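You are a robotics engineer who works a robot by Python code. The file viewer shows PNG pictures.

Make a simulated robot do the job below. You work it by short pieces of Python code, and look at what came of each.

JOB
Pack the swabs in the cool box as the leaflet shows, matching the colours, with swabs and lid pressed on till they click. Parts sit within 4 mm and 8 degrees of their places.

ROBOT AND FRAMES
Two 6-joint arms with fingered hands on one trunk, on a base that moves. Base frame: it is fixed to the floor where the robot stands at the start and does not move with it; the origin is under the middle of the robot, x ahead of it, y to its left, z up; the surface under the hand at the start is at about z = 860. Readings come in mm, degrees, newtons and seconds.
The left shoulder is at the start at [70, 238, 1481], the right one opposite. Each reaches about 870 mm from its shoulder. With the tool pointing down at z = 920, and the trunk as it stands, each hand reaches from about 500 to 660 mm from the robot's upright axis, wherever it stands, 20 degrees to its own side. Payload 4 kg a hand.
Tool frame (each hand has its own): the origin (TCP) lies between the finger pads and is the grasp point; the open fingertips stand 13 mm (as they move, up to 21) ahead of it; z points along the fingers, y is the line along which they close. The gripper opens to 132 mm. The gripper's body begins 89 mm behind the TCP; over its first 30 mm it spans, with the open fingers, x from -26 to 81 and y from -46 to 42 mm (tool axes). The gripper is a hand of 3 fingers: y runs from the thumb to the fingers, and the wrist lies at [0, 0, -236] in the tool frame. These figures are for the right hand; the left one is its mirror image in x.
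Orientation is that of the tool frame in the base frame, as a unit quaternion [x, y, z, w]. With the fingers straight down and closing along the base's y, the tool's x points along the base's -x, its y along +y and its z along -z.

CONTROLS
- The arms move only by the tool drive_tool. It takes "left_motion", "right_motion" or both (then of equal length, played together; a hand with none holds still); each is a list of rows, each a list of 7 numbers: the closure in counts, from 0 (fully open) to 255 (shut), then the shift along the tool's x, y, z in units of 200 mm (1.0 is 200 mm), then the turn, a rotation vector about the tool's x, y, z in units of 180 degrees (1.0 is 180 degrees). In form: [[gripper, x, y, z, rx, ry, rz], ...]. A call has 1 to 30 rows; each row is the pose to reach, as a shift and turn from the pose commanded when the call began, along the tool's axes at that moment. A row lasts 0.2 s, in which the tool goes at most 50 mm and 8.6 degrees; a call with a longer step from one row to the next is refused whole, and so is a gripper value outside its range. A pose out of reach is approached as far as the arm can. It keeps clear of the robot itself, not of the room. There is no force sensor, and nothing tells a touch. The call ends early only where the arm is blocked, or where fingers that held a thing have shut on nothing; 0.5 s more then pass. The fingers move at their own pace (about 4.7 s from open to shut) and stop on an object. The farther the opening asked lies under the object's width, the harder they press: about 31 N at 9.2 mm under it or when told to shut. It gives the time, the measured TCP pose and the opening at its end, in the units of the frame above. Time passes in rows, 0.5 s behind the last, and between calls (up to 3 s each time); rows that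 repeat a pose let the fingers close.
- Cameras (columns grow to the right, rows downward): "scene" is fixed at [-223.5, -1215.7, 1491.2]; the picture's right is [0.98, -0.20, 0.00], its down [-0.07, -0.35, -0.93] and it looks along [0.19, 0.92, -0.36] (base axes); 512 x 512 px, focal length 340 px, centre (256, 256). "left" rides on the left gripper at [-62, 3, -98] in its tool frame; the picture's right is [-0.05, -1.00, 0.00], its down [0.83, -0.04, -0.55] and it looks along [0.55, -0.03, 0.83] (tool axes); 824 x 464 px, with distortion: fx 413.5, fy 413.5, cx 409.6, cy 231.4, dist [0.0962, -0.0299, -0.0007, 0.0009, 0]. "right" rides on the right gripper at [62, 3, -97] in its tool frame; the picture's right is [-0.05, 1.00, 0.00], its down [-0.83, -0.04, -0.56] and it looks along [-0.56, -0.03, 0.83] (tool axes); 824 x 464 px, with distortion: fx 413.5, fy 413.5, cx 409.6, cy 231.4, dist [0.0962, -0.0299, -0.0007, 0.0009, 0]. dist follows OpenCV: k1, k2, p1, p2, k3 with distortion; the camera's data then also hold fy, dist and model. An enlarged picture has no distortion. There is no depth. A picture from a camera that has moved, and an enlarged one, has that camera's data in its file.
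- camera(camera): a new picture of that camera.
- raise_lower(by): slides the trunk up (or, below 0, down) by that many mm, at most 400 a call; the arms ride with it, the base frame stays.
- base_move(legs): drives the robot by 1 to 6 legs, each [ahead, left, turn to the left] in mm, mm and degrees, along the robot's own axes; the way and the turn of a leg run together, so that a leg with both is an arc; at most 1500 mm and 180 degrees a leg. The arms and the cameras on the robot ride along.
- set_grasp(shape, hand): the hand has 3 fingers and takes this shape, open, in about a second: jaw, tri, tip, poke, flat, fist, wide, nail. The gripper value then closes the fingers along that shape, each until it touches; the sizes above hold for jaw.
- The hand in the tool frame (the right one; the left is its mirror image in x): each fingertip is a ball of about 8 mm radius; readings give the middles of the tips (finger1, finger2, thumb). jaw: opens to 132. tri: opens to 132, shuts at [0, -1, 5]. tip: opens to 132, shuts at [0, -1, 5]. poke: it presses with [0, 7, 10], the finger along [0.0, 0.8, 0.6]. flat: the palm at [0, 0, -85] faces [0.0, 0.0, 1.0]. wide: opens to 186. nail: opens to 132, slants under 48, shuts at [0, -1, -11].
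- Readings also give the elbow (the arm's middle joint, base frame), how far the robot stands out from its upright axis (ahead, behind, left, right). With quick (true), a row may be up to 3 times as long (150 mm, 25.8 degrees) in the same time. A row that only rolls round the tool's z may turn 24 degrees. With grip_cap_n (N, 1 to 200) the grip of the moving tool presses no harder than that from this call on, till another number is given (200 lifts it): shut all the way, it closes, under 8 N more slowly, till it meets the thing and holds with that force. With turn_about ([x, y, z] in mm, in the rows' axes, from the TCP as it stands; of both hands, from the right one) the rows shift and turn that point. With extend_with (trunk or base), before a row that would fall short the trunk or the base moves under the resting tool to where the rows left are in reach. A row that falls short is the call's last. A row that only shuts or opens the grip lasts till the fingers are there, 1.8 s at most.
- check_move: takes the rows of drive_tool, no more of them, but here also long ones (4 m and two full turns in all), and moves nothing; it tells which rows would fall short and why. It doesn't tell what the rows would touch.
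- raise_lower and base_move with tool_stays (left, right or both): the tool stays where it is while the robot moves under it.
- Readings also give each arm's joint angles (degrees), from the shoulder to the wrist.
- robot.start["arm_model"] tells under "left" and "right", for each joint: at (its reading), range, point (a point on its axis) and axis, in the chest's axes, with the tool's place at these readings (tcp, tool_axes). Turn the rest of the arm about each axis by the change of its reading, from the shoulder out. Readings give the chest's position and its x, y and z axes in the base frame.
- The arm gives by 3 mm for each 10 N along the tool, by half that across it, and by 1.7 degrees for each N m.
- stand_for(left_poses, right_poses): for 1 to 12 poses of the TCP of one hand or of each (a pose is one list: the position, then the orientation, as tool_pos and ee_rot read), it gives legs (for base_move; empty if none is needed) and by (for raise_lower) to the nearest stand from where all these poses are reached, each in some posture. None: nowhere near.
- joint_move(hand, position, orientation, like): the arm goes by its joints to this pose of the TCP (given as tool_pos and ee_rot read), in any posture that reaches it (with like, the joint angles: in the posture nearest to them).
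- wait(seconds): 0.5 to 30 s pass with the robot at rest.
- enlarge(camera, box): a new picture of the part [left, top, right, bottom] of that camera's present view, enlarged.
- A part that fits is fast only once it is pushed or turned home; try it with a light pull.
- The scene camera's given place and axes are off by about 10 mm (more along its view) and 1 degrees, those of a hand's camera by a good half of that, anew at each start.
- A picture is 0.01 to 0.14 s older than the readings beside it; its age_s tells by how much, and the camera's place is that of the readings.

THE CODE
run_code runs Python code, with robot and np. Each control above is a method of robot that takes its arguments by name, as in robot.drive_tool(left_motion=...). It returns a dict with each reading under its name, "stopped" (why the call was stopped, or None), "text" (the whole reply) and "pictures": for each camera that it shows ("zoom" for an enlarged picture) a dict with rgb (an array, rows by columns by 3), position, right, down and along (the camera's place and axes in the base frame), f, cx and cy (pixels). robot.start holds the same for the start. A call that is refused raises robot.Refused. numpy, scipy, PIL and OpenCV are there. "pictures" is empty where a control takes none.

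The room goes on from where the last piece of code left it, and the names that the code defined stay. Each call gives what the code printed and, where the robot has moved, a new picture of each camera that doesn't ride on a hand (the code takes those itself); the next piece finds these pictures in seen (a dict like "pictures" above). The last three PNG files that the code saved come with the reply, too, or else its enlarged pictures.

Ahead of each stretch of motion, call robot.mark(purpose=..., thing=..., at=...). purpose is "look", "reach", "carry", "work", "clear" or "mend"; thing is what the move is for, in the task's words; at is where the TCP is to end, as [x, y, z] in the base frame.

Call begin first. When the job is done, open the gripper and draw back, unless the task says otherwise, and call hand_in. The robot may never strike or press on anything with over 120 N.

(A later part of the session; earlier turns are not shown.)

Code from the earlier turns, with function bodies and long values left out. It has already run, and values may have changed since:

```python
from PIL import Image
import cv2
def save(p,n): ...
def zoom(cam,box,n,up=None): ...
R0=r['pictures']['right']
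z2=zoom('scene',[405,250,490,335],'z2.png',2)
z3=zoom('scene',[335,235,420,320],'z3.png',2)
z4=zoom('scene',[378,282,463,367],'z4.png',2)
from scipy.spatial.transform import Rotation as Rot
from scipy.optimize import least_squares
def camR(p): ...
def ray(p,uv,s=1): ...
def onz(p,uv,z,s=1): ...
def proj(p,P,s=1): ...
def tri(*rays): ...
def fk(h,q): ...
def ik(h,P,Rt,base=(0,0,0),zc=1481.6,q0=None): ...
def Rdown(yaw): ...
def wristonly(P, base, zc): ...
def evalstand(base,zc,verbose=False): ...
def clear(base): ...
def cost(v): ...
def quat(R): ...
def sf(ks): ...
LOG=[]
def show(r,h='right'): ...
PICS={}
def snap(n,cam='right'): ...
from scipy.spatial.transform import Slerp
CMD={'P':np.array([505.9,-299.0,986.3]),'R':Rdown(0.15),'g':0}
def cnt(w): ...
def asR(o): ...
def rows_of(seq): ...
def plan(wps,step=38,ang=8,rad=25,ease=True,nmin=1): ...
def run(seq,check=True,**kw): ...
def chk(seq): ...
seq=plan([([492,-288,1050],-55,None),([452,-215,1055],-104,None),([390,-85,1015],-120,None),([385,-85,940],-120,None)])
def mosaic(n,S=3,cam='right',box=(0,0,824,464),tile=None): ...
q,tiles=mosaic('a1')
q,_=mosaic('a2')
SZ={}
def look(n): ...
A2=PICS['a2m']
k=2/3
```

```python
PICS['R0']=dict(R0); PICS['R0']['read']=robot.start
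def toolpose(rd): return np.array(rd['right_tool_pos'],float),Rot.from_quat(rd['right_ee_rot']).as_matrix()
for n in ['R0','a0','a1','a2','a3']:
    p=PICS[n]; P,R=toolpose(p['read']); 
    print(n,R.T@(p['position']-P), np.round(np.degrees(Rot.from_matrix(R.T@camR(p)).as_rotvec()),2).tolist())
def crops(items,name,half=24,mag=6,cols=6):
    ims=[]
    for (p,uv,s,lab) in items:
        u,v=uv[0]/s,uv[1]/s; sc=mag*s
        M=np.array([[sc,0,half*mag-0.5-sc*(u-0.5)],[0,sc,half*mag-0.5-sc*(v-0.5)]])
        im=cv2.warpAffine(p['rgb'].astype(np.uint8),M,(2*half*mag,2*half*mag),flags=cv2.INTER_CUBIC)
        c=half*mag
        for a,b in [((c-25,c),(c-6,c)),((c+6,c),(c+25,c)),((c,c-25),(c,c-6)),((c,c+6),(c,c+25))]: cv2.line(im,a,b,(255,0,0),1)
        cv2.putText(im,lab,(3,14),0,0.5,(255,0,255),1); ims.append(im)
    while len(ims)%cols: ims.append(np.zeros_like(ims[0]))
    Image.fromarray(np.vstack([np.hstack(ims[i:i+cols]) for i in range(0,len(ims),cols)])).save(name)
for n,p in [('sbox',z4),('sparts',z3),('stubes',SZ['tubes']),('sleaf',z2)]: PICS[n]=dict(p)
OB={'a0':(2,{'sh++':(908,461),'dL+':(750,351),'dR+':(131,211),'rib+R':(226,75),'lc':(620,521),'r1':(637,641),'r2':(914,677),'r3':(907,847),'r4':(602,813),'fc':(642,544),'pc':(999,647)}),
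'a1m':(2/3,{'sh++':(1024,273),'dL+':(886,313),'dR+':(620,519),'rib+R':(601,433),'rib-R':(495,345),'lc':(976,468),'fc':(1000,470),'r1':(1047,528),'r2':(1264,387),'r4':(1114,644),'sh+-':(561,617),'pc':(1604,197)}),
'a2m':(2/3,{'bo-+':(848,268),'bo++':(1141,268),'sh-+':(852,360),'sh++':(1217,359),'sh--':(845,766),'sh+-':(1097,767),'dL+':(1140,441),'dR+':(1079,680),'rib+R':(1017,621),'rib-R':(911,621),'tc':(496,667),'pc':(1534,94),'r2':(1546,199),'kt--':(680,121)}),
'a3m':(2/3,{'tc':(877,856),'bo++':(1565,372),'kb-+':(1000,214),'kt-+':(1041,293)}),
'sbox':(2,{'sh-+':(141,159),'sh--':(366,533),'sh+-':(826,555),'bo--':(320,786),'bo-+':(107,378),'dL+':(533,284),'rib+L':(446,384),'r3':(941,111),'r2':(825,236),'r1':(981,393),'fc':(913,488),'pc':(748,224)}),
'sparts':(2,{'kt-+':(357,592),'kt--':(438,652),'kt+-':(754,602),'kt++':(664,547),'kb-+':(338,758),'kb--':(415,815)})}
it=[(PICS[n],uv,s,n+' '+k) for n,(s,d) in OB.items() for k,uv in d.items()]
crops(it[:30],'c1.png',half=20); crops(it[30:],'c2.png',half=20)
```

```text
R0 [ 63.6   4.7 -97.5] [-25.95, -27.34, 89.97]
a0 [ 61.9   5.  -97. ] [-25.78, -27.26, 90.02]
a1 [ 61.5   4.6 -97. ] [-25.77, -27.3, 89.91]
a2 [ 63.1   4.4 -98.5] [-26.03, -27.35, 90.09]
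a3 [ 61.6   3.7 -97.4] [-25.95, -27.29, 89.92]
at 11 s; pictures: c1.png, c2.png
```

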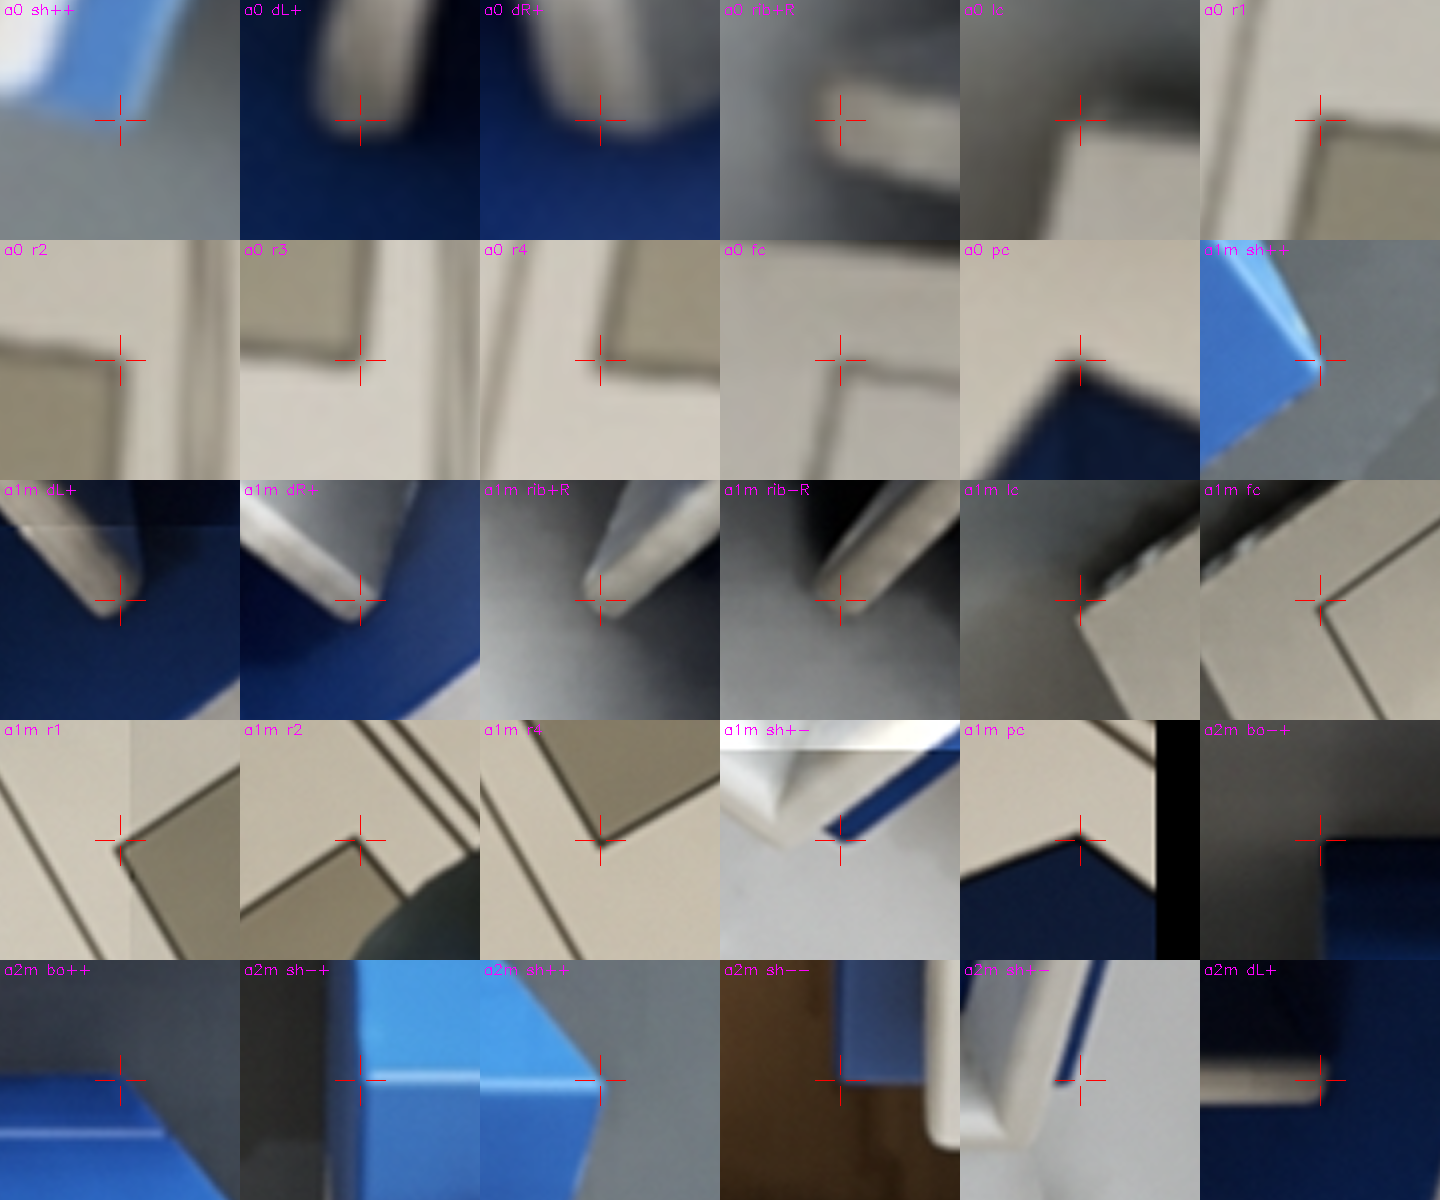

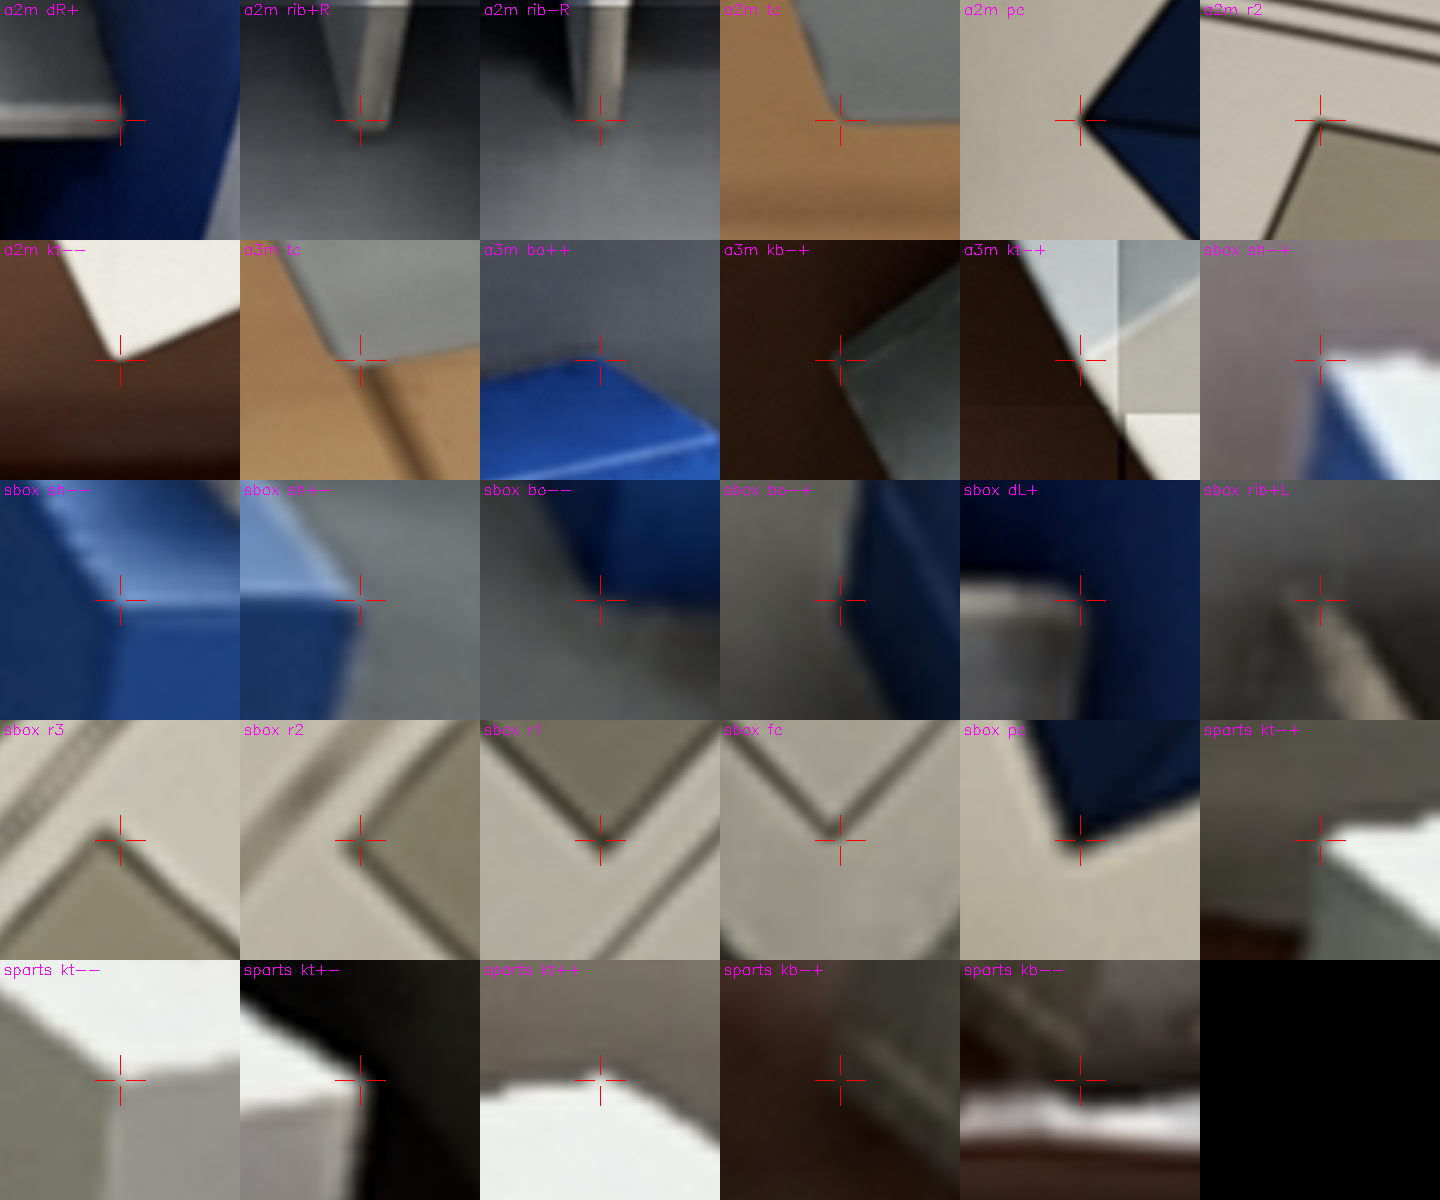

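```python
MP=np.array([62.3,4.5,-97.4]); MR=Rot.from_rotvec(np.radians([-25.9,-27.31,89.98])).as_matrix()
def rv(v): return cv2.Rodrigues(np.radians(np.array(v,float)))[0]
def Rz(a):
    a=np.radians(a); c,s=np.cos(a),np.sin(a); return np.array([[c,-s,0],[s,c,0],[0,0,1.]])
PAR={}; PRI={}
def par(n,v,sig=None):
    if n not in PAR: PAR[n]=np.array(v,float)
    if sig is not None: PRI[n]=(np.array(v,float),np.array(sig,float)*np.ones(len(v)))
par('mount',np.zeros(6),[4,4,4,.6,.6,.6]); par('scene',np.zeros(6),[12,15,12,1,1,1])
T0={}
def key(n): return n.split('_')[0].rstrip('m')
def tool0(n):
    k=key(n)
    if k not in T0:
        p=PICS[k]; P,R=toolpose(p['read']); R2=camR(p)@MR.T
        Rm=Rot.from_matrix(np.array([R,R2])).mean().as_matrix(); P2=p['position']-Rm@MP
        T0[k]=((P+P2)/2,Rm); par('pose_'+k,np.zeros(6),[.5,.5,.5,.08,.08,.08])
    return T0[k]
def tool(n,X=None):
    X=PAR if X is None else X; P,R=tool0(n); d=X.get('pose_'+key(n),np.zeros(6)); return P+d[:3],rv(d[3:])@R
SR=camR(z4); SP=np.array(z4['position'])
def cam(n,X=None):
    X=PAR if X is None else X
    if n.startswith('s'): d=X['scene']; return SP+d[:3],rv(d[3:])@SR
    P,R=tool(n,X); d=X['mount']; return P+R@(MP+d[:3]),R@rv(d[3:])@MR
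def cpic(n):
    o,R=cam(n); p=dict(PICS[n]); p.update(position=o,right=R[:,0],down=R[:,1],along=R[:,2]); return p
def norm(n,uv,s):
    p=PICS[n]; uv=np.atleast_2d(np.array(uv,float))/s
    if p.get('dist') is not None:
        K=np.array([[p['f'],0,p['cx']],[0,p['f'],p['cy']],[0,0,1]]); return cv2.undistortPoints(uv[:,None],K,np.array(p['dist']))[:,0]
    return (uv-[p['cx'],p['cy']])/p['f']
OBS={}
def addpt(n,tag,fn,uv,s,sig=1.5):
    cam(n); x=norm(n,uv,s)[0]; w=PICS[n]['f']*s/sig
    def res(X,C):
        o,R=C; c=(fn(X)-o)@R; return (c[:2]/c[2]-x)*w
    OBS[(n,tag)]=res
def addln(n,tag,fa,fb,uvs,s,sig=1.5):
    cam(n); x=norm(n,uvs,s); x=np.c_[x,np.ones(len(x))]; w=PICS[n]['f']*s/sig*min(1,np.sqrt(2/len(x)))
    def res(X,C):
        o,R=C; l=np.cross((fa(X)-o)@R,(fb(X)-o)@R); return x@l/np.hypot(l[0],l[1])*w
    OBS[(n,tag)]=res
def addcirc(n,tag,fc,fr,uvs,s,sig=1.0):
    cam(n); x=norm(n,uvs,s); x=np.c_[x,np.ones(len(x))]; w=PICS[n]['f']*s/sig*min(1,np.sqrt(6/len(x)))
    def res(X,C):
        o,R=C; c=fc(X); d=x@R.T; t=(c[2]-o[2])/d[:,2]; Q=o+d*t[:,None]
        return (np.linalg.norm(Q[:,:2]-c[:2],axis=1)-fr(X))/t*w
    OBS[(n,tag)]=res
def solve(free=None,obs=None,verbose=2.0):
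    free=list(PAR) if free is None else free; obs=list(OBS) if obs is None else obs
    sz=np.cumsum([0]+[len(PAR[k]) for k in free]); names=set(n for n,_ in obs)
    def unpack(v):
        X=dict(PAR); X.update({k:v[sz[i]:sz[i+1]] for i,k in enumerate(free)}); return X
    def f(v):
        X=unpack(v); C={n:cam(n,X) for n in names}
        return np.concatenate([OBS[k](X,C[k[0]]) for k in obs]+[(X[k]-PRI[k][0])/PRI[k][1] for k in free if k in PRI])
    s=least_squares(f,np.concatenate([PAR[k] for k in free]),loss='soft_l1',f_scale=2,x_scale='jac',max_nfev=40)
    PAR.update({k:v.copy() for k,v in unpack(s.x).items()})
    cov=np.linalg.pinv(s.jac.T@s.jac); sd=np.sqrt(np.diag(cov)); SD={k:sd[sz[i]:sz[i+1]] for i,k in enumerate(free)}
    print('rms',np.sqrt(np.mean(s.fun**2)).round(2))
    for k in obs:
        e=OBS[k](PAR,cam(k[0]))
        if np.linalg.norm(e)>verbose: print('  big',k,np.linalg.norm(e).round(1))
    return SD
def pp(SD,*ks):
    for k in ks: print(k,np.round(PAR[k],2).tolist(),'+-',np.round(SD[k],2).tolist() if k in SD else '')
def loc(X,o,p): b=X[o]; return np.array([b[0],b[1],0])+Rz(b[2])@np.array(p,float)
par('zt',[860],[3]); par('box',[475,-360,-16]); par('bd',[55,102,70]); par('bi',[45,62,55,24,25]) # inner half x, divider y, divider h, rib x, rib h
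par('rack',[468,-150,6]); par('rd',[58,22,60]); par('ztray',[3],[2])
sg={'+':1,'-':-1,'L':1,'R':-1}
def feat(k,box='box',rack='rack'):
    if k[:2] in('sh','bo'): return lambda X: loc(X,box,[sg[k[2]]*X['bd'][0],sg[k[3]]*X['bd'][1],X['zt'][0]+(X['bd'][2] if k[0]=='s' else 0)])
    if k[0]=='d': return lambda X: loc(X,box,[sg[k[2]]*X['bi'][0],sg[k[1]]*X['bi'][1],X['zt'][0]+X['bi'][2]])
    if k[:3]=='rib': return lambda X: loc(X,box,[sg[k[3]]*X['bi'][3],sg[k[4]]*(X['bi'][1]-1.5),X['zt'][0]+X['bi'][4]])
    if k[0]=='k': return lambda X: loc(X,rack,[sg[k[2]]*X['rd'][0],sg[k[3]]*X['rd'][1],X['zt'][0]+X['ztray'][0]+(X['rd'][2] if k[1]=='t' else 0)])
    if k=='tc': par('tc',[205,-425]); return lambda X: np.r_[X['tc'],X['zt'][0]]
    if 'f_'+k not in PAR:
        rs=[ray(PICS[n],d[k],s) for n,(s,d) in OB.items() if k in d]; par('f_'+k,tri(*rs)[0])
    return lambda X: X['f_'+k]
OB['a2m'][1]['sh+-']=(1095,767.5); OB['a1m'][1]['lc']=(975.5,471); OB['a1m'][1]['fc']=(1000,471.3); OB['a1m'][1]['r1']=(1046.7,529.5); OB['sbox'][1]['r3']=(938.5,110); OB['sbox'][1]['rib+L']=(443,383)
for n,(s,d) in OB.items():
    for k,uv in d.items(): addpt(n,k,feat(k),uv,s,sig=2.5 if n[0]=='s' else 1.2)
SD=solve(); pp(SD,*PAR)
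```

```text
rms 20.18
  big ('a1m', 'pc') 251.9
  big ('a2m', 'pc') 2.1
mount [-4.24, 0.48, -0.42, 0.56, -0.72, -0.1] +- [0.8, 0.8, 2.48, 0.12, 0.1, 0.26]
scene [6.37, 13.6, -2.33, -0.12, 0.02, 0.36] +- [6.11, 6.34, 4.98, 0.19, 0.16, 0.28]
zt [859.89] +- [2.42]
box [471.33, -360.69, -16.14] +- [0.9, 0.93, 0.27]
bd [54.27, 99.09, 73.47] +- [0.29, 0.56, 0.58]
bi [44.02, 60.36, 58.74, 24.32, 25.76] +- [0.31, 0.38, 0.64, 0.24, 0.68]
rack [474.81, -146.88, 5.87] +- [0.73, 0.76, 0.52]
rd [57.35, 21.61, 58.31] +- [0.57, 0.28, 0.77]
ztray [4.25] +- [0.87]
pose_a0 [-0.09, 0.08, 0.03, -0.0, 0.0, 0.0] +- [0.47, 0.47, 0.41, 0.08, 0.08, 0.07]
f_lc [618.06, -370.58, 865.64] +- [2.19, 1.53, 3.76]
f_r1 [640.0, -362.05, 898.73] +- [1.22, 1.06, 2.53]
f_r2 [661.16, -274.4, 897.96] +- [1.02, 0.84, 2.52]
f_r3 [684.83, -279.98, 941.07] +- [1.61, 1.01, 2.57]
f_r4 [663.19, -367.15, 942.02] +- [2.08, 1.38, 2.8]
f_fc [624.02, -363.2, 870.59] +- [1.17, 1.03, 2.57]
f_pc [660.16, -244.2, 886.59] +- [1.03, 0.85, 2.57]
pose_a1 [0.06, -0.15, -0.22, -0.03, 0.04, -0.03] +- [0.4, 0.4, 0.41, 0.07, 0.08, 0.07]
pose_a2 [0.12, -0.17, 0.01, -0.02, -0.05, 0.03] +- [0.41, 0.42, 0.4, 0.07, 0.07, 0.06]
tc [210.59, -410.4] +- [1.97, 2.05]
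pose_a3 [-0.1, 0.22, 0.19, -0.0, 0.02, 0.0] +- [0.46, 0.48, 0.47, 0.07, 0.07, 0.07]
at 11 s; pictures: none, as the robot has not moved
```

```python
del OBS[('a1m','pc')]
from scipy.ndimage import map_coordinates, gaussian_filter
def edge_refine(n,P3,T3,rng=5,thr=4):
    """P3: model points, T3: tangents -> edge pixels (s=1)"""
    p=cpic(n); uv=proj(p,P3); t=proj(p,np.array(P3)+0.2*np.array(T3))-uv; t/=np.linalg.norm(t,axis=1)[:,None]; nn=np.c_[-t[:,1],t[:,0]]
    return edge2d(n,uv,nn,rng,thr)
def edge2d(n,uv,nn,rng=5,thr=4):
    if 'sm' not in PICS[n]: PICS[n]['sm']=cv2.GaussianBlur(PICS[n]['rgb'].astype(np.float32),(0,0),0.9)
    im=PICS[n]['sm']; ss=np.arange(-rng,rng+.01,.25); q=uv[:,None]+nn[:,None]*ss[None,:,None]-0.5
    v=np.stack([map_coordinates(im[...,c],[q[...,1],q[...,0]],order=1,mode='nearest') for c in range(3)],-1)
    g=np.linalg.norm(v[:,4:]-v[:,:-4],axis=-1); i=g.argmax(1); ok=(g.max(1)>thr)&(i>0)&(i<g.shape[1]-1)
    return (uv+nn*ss[2:-2][i][:,None])[ok]
def circ3(c,r,a0=0,a1=360,N=40):
    a=np.radians(np.linspace(a0,a1,N,endpoint=False)); return c+r*np.c_[np.cos(a),np.sin(a),0*a],np.c_[-np.sin(a),np.cos(a),0*a]
def seg2d(n,a,b,s,rng=5,N=15):
    a=np.array(a)/s;b=np.array(b)/s; uv=np.linspace(a,b,N); t=(b-a)/np.linalg.norm(b-a); return edge2d(n,uv,np.tile([-t[1],t[0]],(N,1)),rng)
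def rect(o,hx,hy,z,cx=0,cy=0): return [loc(PAR,o,[cx+a*hx,cy+b*hy,z]) for a,b in[(1,1),(1,-1),(-1,-1),(-1,1),(1,1)]]
def overlay(n,polys,name,pts=(),crop=None,W=1648,tips=True,uvs=()):
    p=cpic(n); im=p['rgb'].astype(np.uint8); h,w=im.shape[:2]
    x0,y0,x1,y1=(0,0,w,h) if crop is None else crop; s=W/(x1-x0)
    im=cv2.resize(im[y0:y1,x0:x1],None,fx=s,fy=s,interpolation=cv2.INTER_AREA if s<1 else cv2.INTER_CUBIC).copy()
    tf=lambda uv:(((uv-[x0,y0])*s-0.5)*16).round().astype(np.int32)
    for pl in polys:
        pl=np.array(pl); pl=np.vstack([np.linspace(pl[i],pl[i+1],6) for i in range(len(pl)-1)])
        cv2.polylines(im,[tf(proj(p,pl))],False,(255,0,255),1,cv2.LINE_AA,4)
    for P in pts: cv2.circle(im,tuple(map(int,tf(proj(p,P))[0])),48,(255,0,0),1,cv2.LINE_AA,4)
    for uv in uvs: cv2.circle(im,tuple(map(int,tf(np.array(uv)))),24,(255,128,0),-1,cv2.LINE_AA,4)
    if tips and n[0]!='s':
        P,R=tool(n)
        for t in PICS[key(n)]['read']['right_fingertips']:
            c=P+R@t; d=c-p['position']; d/=np.linalg.norm(d); e1=np.cross(d,[0,0,1]); e1/=np.linalg.norm(e1); e2=np.cross(d,e1); a=np.linspace(0,2*np.pi,40)
            cv2.polylines(im,[tf(proj(p,c+8*(np.outer(np.cos(a),e1)+np.outer(np.sin(a),e2))))],False,(255,255,0),1,cv2.LINE_AA,4)
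    Image.fromarray(im).save(name)
def cpoly(c,r): P=circ3(c,r)[0]; return np.vstack([P,P[:1]])
SD=solve()
K=2/3; c3=cpic('a3m'); c2=cpic('a2m'); cs=cpic('sparts')
print('cap',tri(ray(c3,(895,130),K),ray(cs,(219,428),2)))
zr=PAR['zt'][0]+PAR['ztray'][0]+PAR['rd'][2]
print('rings',onz(c3,(1321,214),zr,K),onz(c3,(1495,108),zr,K),onz(c3,(1395,192),zr,K),onz(c3,(1363,203),zr,K))
for zz in (948,952): print([onz(c3,q,zz,K) for q in [(811,20),(823,330),(975,20),(957,325),(890,354)]])
zt=PAR['zt'][0]
polys=[rect('box',*PAR['bd'][:2],zt+PAR['bd'][2]),rect('box',44,89,zt+81.5),rect('box',48,93,zt+81.5),rect('rack',*PAR['rd'][:2],zr)]
overlay('a2m',polys,'o1.png'); overlay('a3m',polys,'o2.png'); overlay('a1m',polys,'o3.png')
```

```text
rms 0.43
cap (array([400.9, -71.2, 954.2]), [6.0, 6.0])
rings [ 475.4 -147.2  922.3] [ 511.  -143.8  922.3] [ 490.2 -150.8  922.3] [ 483.8 -149.6  922.3]
[array([402.6, -52.4, 948. ]), array([ 373.7, -101.8,  948. ]), array([426. , -67.3, 948. ]), array([ 397.8, -115.7,  948. ]), array([ 382.7, -114.1,  948. ])]
[array([402.9, -52.1, 952. ]), array([ 374.7, -100.2,  952. ]), array([425.7, -66.6, 952. ]), array([ 398.2, -113.8,  952. ]), array([ 383.5, -112.2,  952. ])]
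at 11 s; pictures: o1.png, o2.png, o3.png
```

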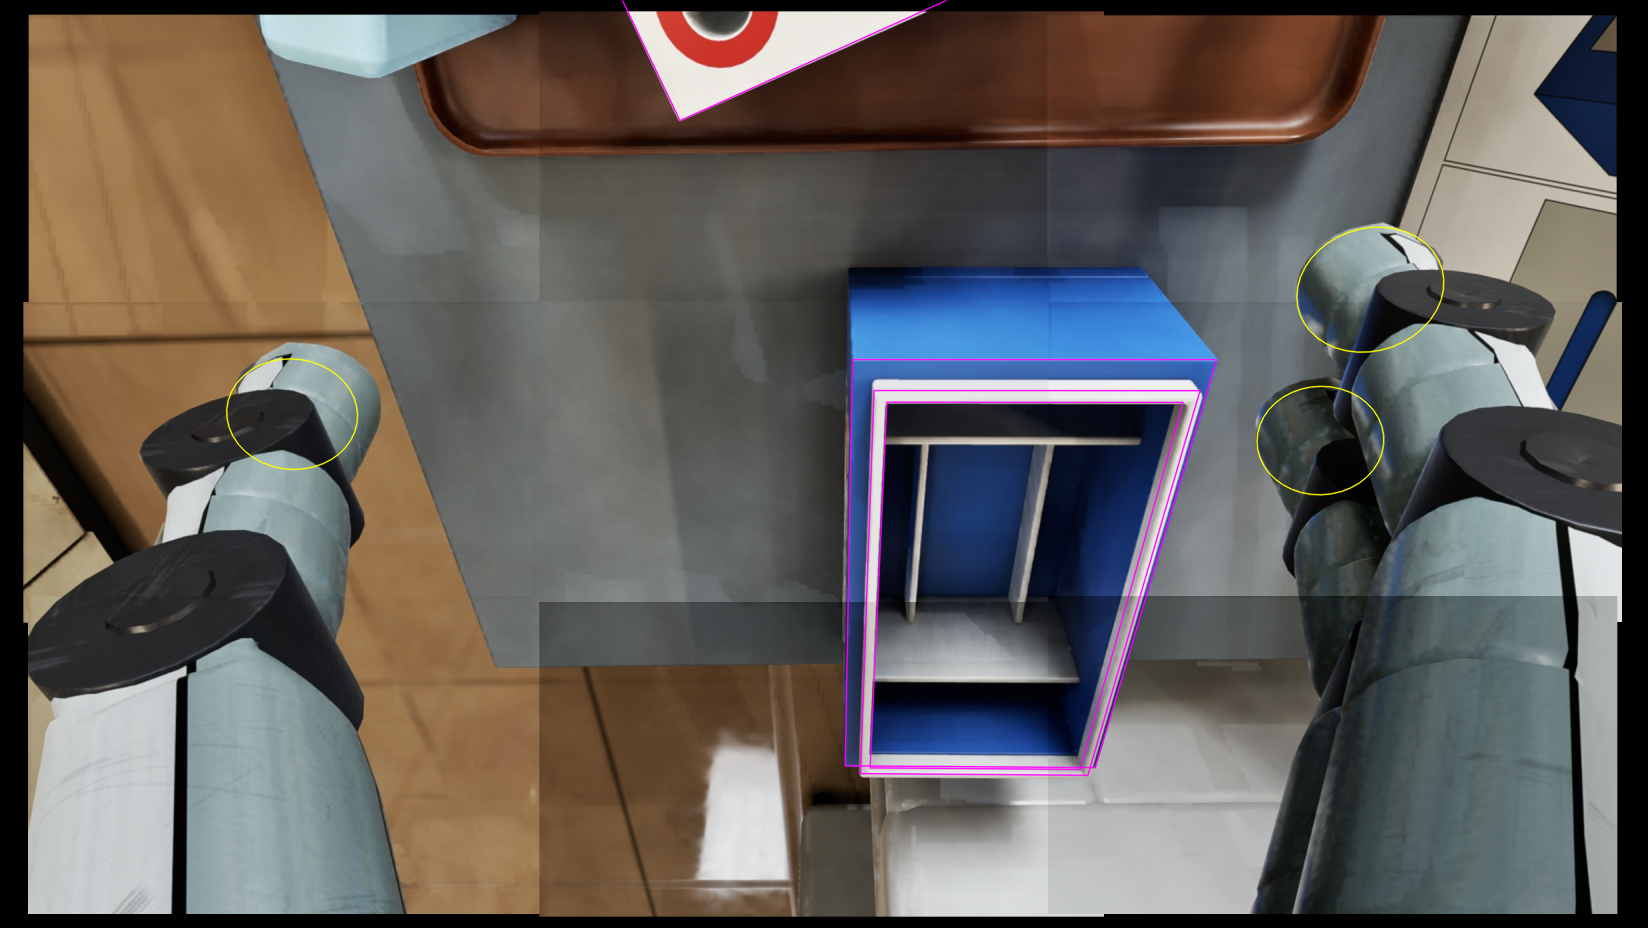

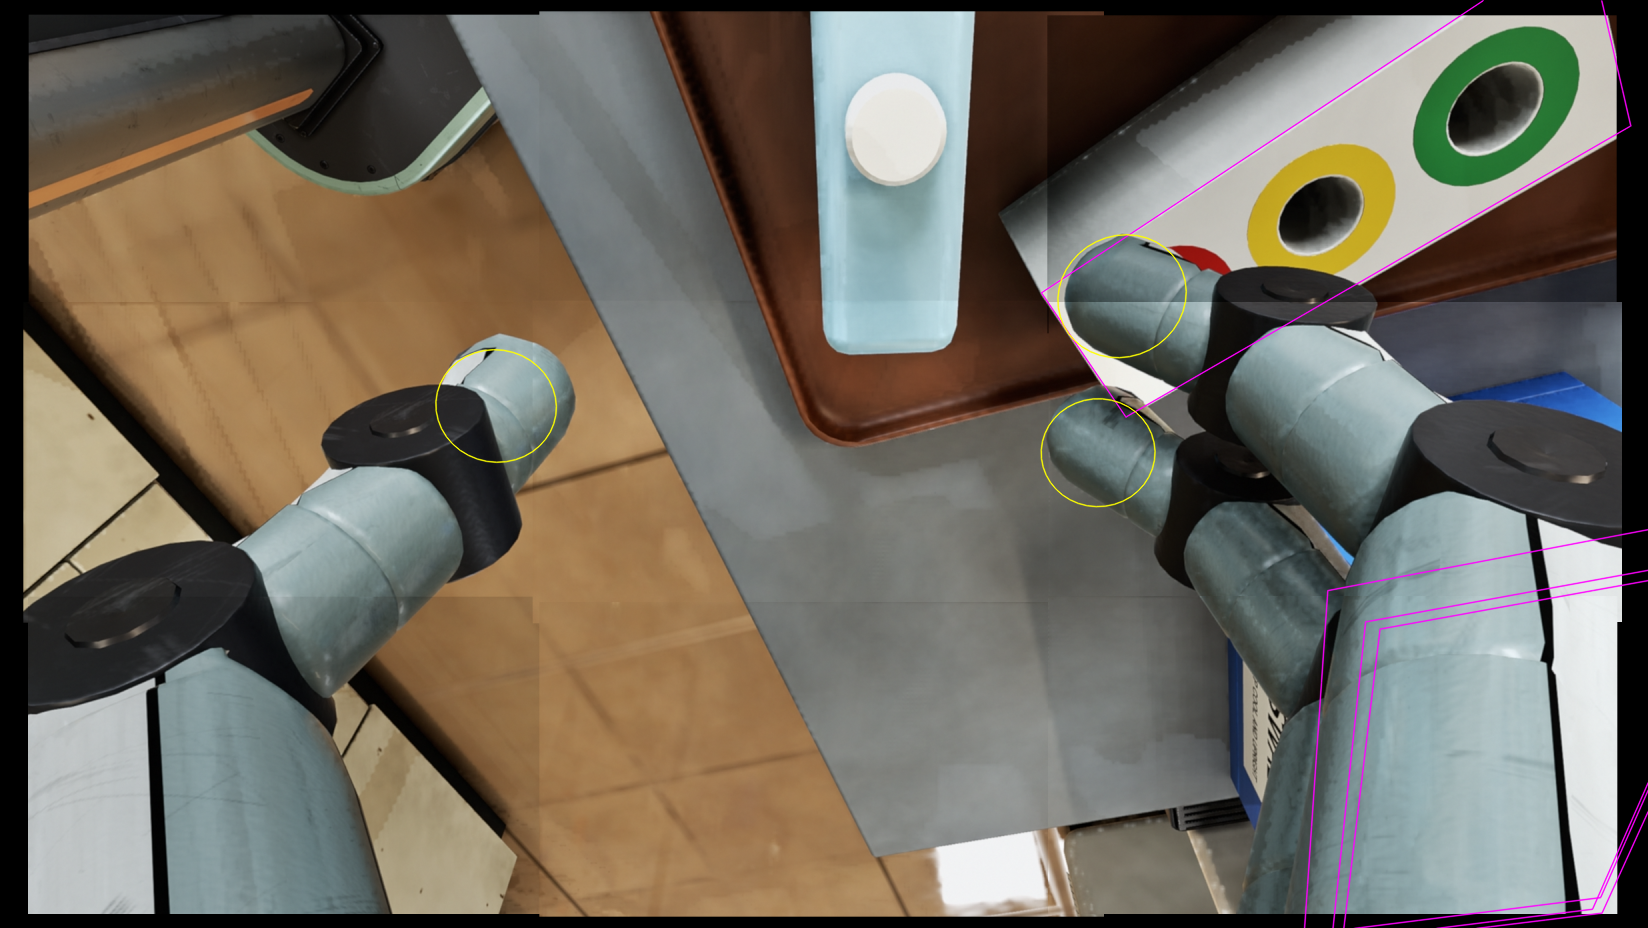

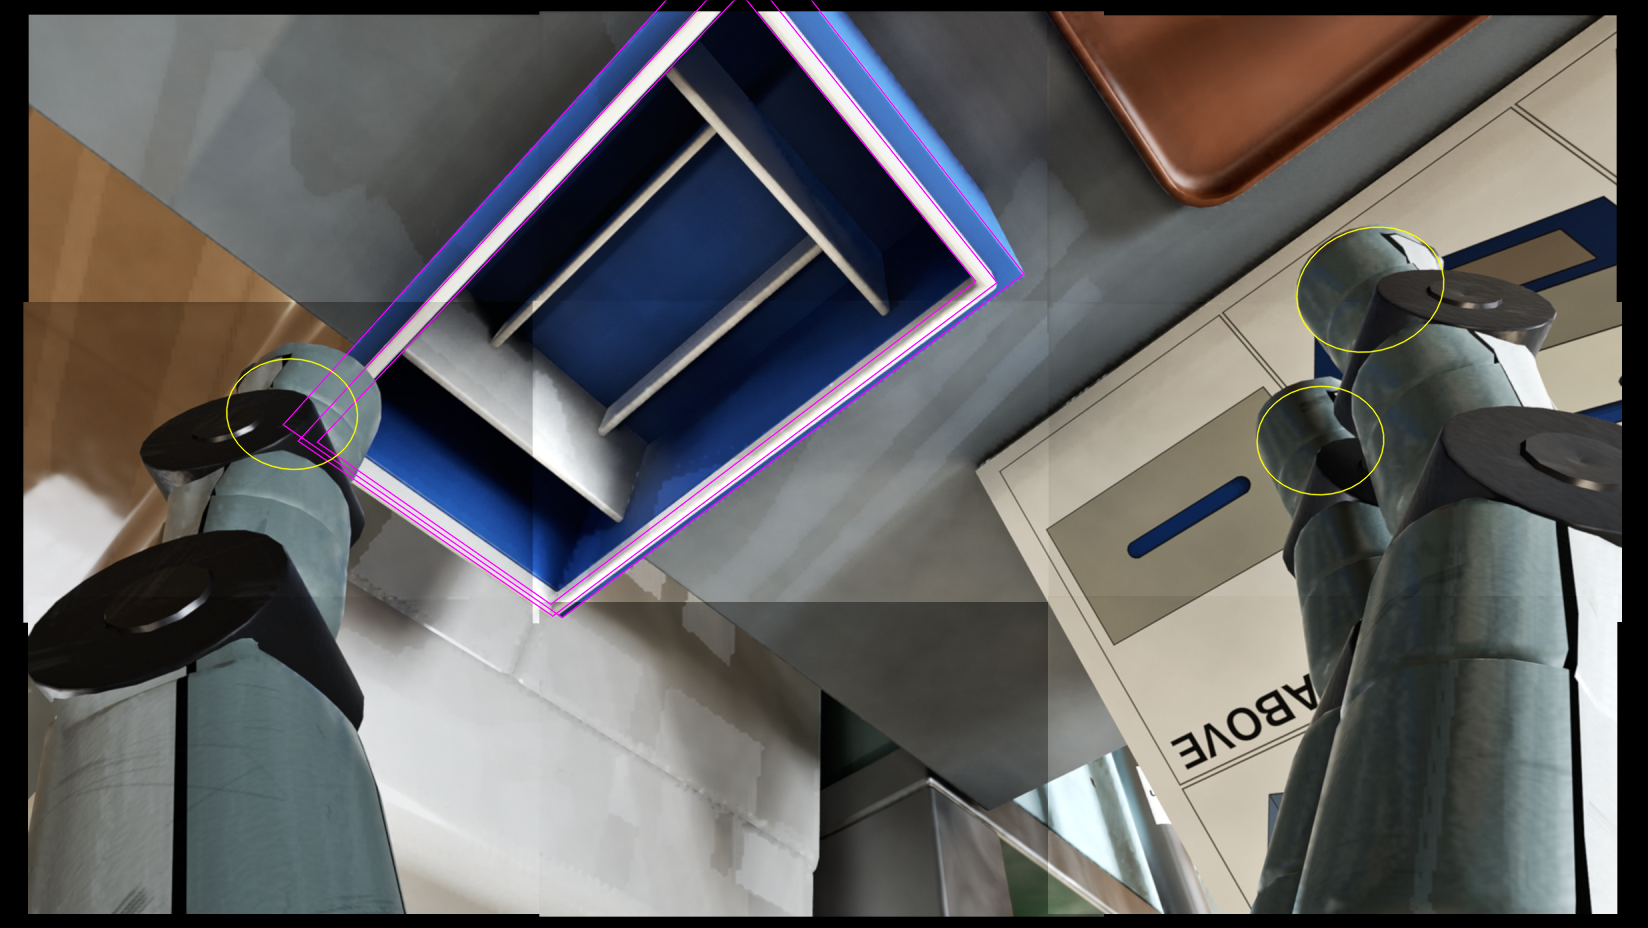

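```python
PICS['sp2']=dict(zoom('scene',[335,235,420,320],'z3b.png',2))
print([onz(c2,q,952,K) for q in [(268,48),(378,76)]],onz(c2,(517,18),866,K))
print([onz(cs,q,952,2) for q in [(168,497),(252,500),(187,402),(262,408)]],onz(cs,(145,775),864,2),onz(cs,(222,780),864,2))
print(cam('a3m')[0],cam('a2m')[0])
```

```text
[array([ 343.8, -129.3,  952. ]), array([ 364.3, -141.3,  952. ])] [ 369.8 -140.7  866. ]
[array([ 357.1, -112.1,  952. ]), array([ 382.1, -119.4,  952. ]), array([397.1, -42.3, 952. ]), array([419.3, -51.9, 952. ])] [ 349.3 -131.5  864. ] [ 371.9 -139.4  864. ]
[ 414.3  -39.7 1105.8] [ 472.8 -137.8 1155.4]
at 11 s; pictures: z3b.png
```

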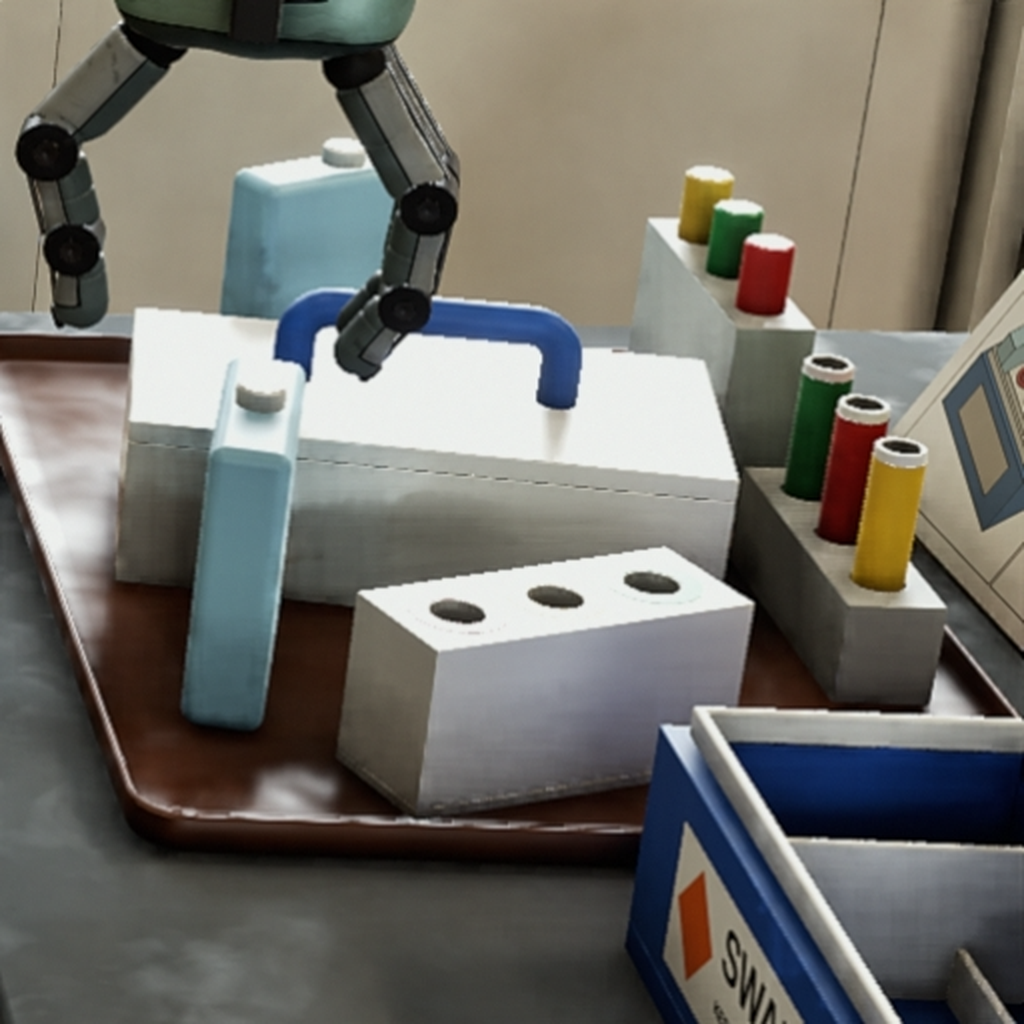

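```python
PICS['sp3']=dict(zoom('scene',[340,258,380,298],'z3c.png',2))
cs2=cpic('sp2')
print('cap',tri(ray(c3,(895,128),K),ray(cs2,(262,388),2)))
print('bottom',onz(cs2,(183,722),864,2),onz(cs2,(262,727),864,2))
for zz in (956,959,962): 
    q=[onz(c3,q,zz,K) for q in [(811,20),(823,330),(975,20),(957,325),(890,354)]]
    print(zz,q,np.linalg.norm(q[0]-q[2]))
```

```text
cap (array([407.5, -70.8, 968.1]), [0.4, 0.4])
bottom [ 377.3 -100.1  864. ] [ 401.1 -108.4  864. ]
956 [array([403.2, -51.8, 956. ]), array([375.8, -98.7, 956. ]), array([425.4, -65.9, 956. ]), array([ 398.6, -111.8,  956. ]), array([ 384.3, -110.3,  956. ])] 26.30620251000623
959 [array([403.5, -51.5, 959. ]), array([376.5, -97.5, 959. ]), array([425.2, -65.4, 959. ]), array([ 398.9, -110.4,  959. ]), array([ 384.9, -108.9,  959. ])] 25.779476575940265
962 [array([403.7, -51.3, 962. ]), array([377.3, -96.3, 962. ]), array([425. , -64.8, 962. ]), array([ 399.2, -108.9,  962. ]), array([ 385.5, -107.5,  962. ])] 25.252750641874343
at 11 s; pictures: z3c.png
```

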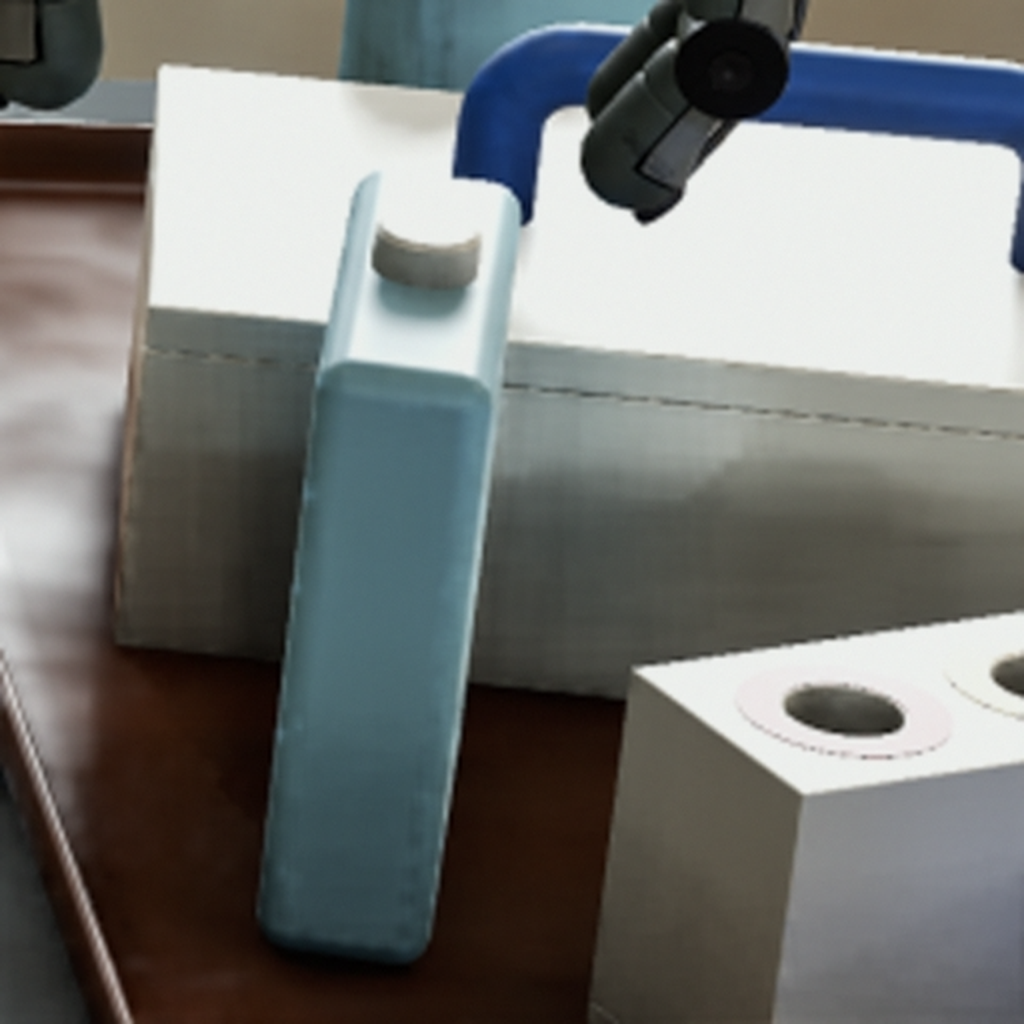

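```python
def addcyl(n,tag,fa,fb,fr,uvs,s=1,sig=1.5):
    cam(n); x=norm(n,uvs,s); x=np.c_[x,np.ones(len(x))]; w=PICS[n]['f']*s/sig*min(1,np.sqrt(2/len(x)))
    def sd(X,C):
        o,R=C; a=fa(X); b=fb(X); nn=np.cross(x@R.T,b-a); nn/=np.linalg.norm(nn,axis=1)[:,None]
        return nn@(a-o),((a+b)/2-o)@R[:,2]
    sgn=np.sign(sd(PAR,cam(n))[0].mean())
    def res(X,C):
        d,dep=sd(X,C); return (d*sgn-fr(X))/dep*w
    OBS[(n,tag)]=res
par('p1',[407.5,-70.8,59.5]); par('pd',[43,12.8,98]); par('pr',[3.5],[0.5]); par('pcap',[7.8,104])
zT=lambda X: X['zt'][0]+X['ztray'][0]
def pcore(o,a,b,c): return lambda X: loc(X,o,[a*(X['pd'][0]-X['pr'][0]),b*(X['pd'][1]-X['pr'][0]),zT(X)+(X['pd'][2]-X['pr'][0] if c else X['pr'][0])])
pr=lambda X:X['pr'][0]
U=[]
def pe(n,tag,A,B,a,b,s,o='p1',rng=5):
    u=seg2d(n,a,b,s,rng); U.append((n,u)); addcyl(n,tag,pcore(o,*A),pcore(o,*B),pr,u,1,1.5)
pe('a3m','pl',(-1,1,1),(1,1,1),(811,20),(822,300),K)
pe('a3m','pr',(-1,-1,1),(1,-1,1),(975,20),(958,300),K)
pe('a3m','pe',(-1,-1,1),(-1,1,1),(850,354),(932,352),K)
pe('sp3','pl',(-1,1,0),(-1,1,1),(311,420),(261,880),2)
pe('sp3','pr',(-1,-1,0),(-1,-1,1),(470,700),(437,920),2)
pe('sp3','pb',(-1,-1,0),(-1,1,0),(295,954),(400,963),2)
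pe('sp3','pt',(1,-1,1),(1,1,1),(462,178),(492,180),2)
del OBS[('sp3','pr')]
u=edge_refine('a3m',*circ3(np.array([407.5,-70.8,967.5]),8,150,330),rng=8); U.append(('a3m',u))
addcirc('a3m','cap',lambda X:loc(X,'p1',[0,0,zT(X)+X['pcap'][1]-0.7]),lambda X:X['pcap'][0],u,1,1.5)
addpt('sp3','cap',lambda X:loc(X,'p1',[0,0,zT(X)+X['pcap'][1]]),(429,224),2,3)
# rack rings
par('ring',[35.5,15.3,8.8])
def ringobs(n,i,o='rack',zf=None,a0=0,a1=360,rng=5):
    zf=zf or (lambda X:zT(X)+X['rd'][2]); fc=lambda X:loc(X,o,[i*X['ring'][0],0,zf(X)])
    u=edge_refine(n,*circ3(fc(PAR),PAR['ring'][1],a0,a1),rng=rng); U.append((n,u)); addcirc(n,'ring%d'%i,fc,lambda X:X['ring'][1],u,1,1.5)
ringobs('a3m',0,a0=-60,a1=200); ringobs('a3m',1); ringobs('a2m',-1,a0=185,a1=325)
# box inner edges at the shoulder height (white rim over blue wall) and rim
par('bw',[44.3,89.3,48.3,93.3,81.5])
def bl(n,tag,fa,fb,a,b,s,rng=4):
    u=seg2d(n,a,b,s,rng); U.append((n,u)); addln(n,tag,fa,fb,u,1,1.5 if n[-1]=='m' or n[0]=='s' else .6)
def bin_(a,b,top,box='box'): return lambda X: loc(X,box,[a*X['bw'][0],b*X['bw'][1],X['zt'][0]+(X['bw'][4] if top else X['bd'][2])])
def bout(a,b,top,box='box'): return lambda X: loc(X,box,[a*X['bw'][2],b*X['bw'][3],X['zt'][0]+(X['bw'][4] if top else X['bd'][2])])
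bl('a2m','i1',bin_(-1,-1,0),bin_(1,-1,0),(880,754),(1040,755),K)
bl('a2m','i2',bin_(1,1,0),bin_(1,-1,0),(1170,415),(1082,745),K)
bl('a2m','i3',bin_(-1,1,1),bin_(1,1,1),(895,404),(1165,404),K)
bl('a2m','i4',bin_(-1,1,1),bin_(-1,-1,1),(884,455),(876,600),K)
bl('a2m','o1',bout(-1,1,0),bout(1,1,0),(885,380),(1180,380),K)
bl('a2m','o2',bout(-1,1,0),bout(-1,-1,0),(872,400),(860,750),K)
bl('a2m','o3',bout(1,1,1),bout(1,-1,1),(1199,410),(1150,575),K)
bl('a1m','i1',bin_(-1,-1,0),bin_(1,-1,0),(375,464),(525,568),K)
bl('a1m','i2',bin_(1,1,0),bin_(1,-1,0),(965,285),(570,580),K)
bl('a1m','i3',bin_(-1,1,1),bin_(1,1,1),(765,20),(965,268),K)
bl('a1m','i4',bin_(-1,1,0),bin_(-1,-1,0),(655,83),(475,281),K)
bl('a1m','o1',bout(-1,1,0),bout(1,1,0),(795,20),(985,268),K)
bl('a1m','o2',bout(-1,1,1),bout(-1,-1,1),(685,20),(375,350),K)
bl('sbox','o1',bout(-1,-1,0),bout(1,-1,0),(400,520),(780,535),2)
bl('sbox','i3',bin_(-1,1,0),bin_(1,1,0),(225,177),(495,186),2)
bl('sbox','i1',bin_(-1,-1,1),bin_(1,-1,1),(530,487),(730,494),2)
SD=solve(); pp(SD,'mount','zt','ztray','box','bd','bi','bw','p1','pd','pr','pcap','rack','rd','ring')
zt=PAR['zt'][0]
polys=[rect('box',*PAR['bw'][:2],zt+PAR['bw'][4]),rect('box',*PAR['bw'][2:4],zt+PAR['bw'][4]),rect('p1',*PAR['pd'][:2],zT(PAR)+PAR['pd'][2]),rect('p1',*PAR['pd'][:2],zT(PAR))]
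uvof=lambda n:np.vstack([u for m,u in U if m==n])
overlay('a3m',polys,'o1.png',uvs=uvof('a3m')); overlay('sp3',polys,'o2.png',W=1024,uvs=uvof('sp3'))
```

```text
rms 0.36
  big ('a3m', 'cap') 4.2
mount [-4.06, -0.03, -0.4, 0.48, -0.74, -0.15] +- [0.75, 0.74, 2.47, 0.1, 0.1, 0.25]
zt [859.65] +- [2.41]
ztray [4.85] +- [0.64]
box [471.41, -361.17, -16.09] +- [0.89, 0.9, 0.25]
bd [54.26, 99.39, 74.0] +- [0.28, 0.52, 0.56]
bi [44.11, 60.52, 58.53, 24.42, 25.33] +- [0.29, 0.34, 0.61, 0.23, 0.65]
bw [44.81, 89.85, 48.43, 93.12, 83.18] +- [0.24, 0.48, 0.27, 0.49, 0.68]
p1 [407.28, -70.24, 59.7] +- [0.8, 0.84, 0.39]
pd [43.99, 12.86, 97.8] +- [0.54, 0.13, 0.89]
pr [3.72] +- [0.5]
pcap [7.82, 106.18] +- [0.16, 0.77]
rack [474.79, -147.0, 5.55] +- [0.48, 0.53, 0.31]
rd [57.4, 21.81, 58.23] +- [0.31, 0.22, 0.55]
ring [35.79, 15.37, 19651.44] +- [0.24, 0.1, 0.0]
at 11 s; pictures: o1.png, o2.png
```

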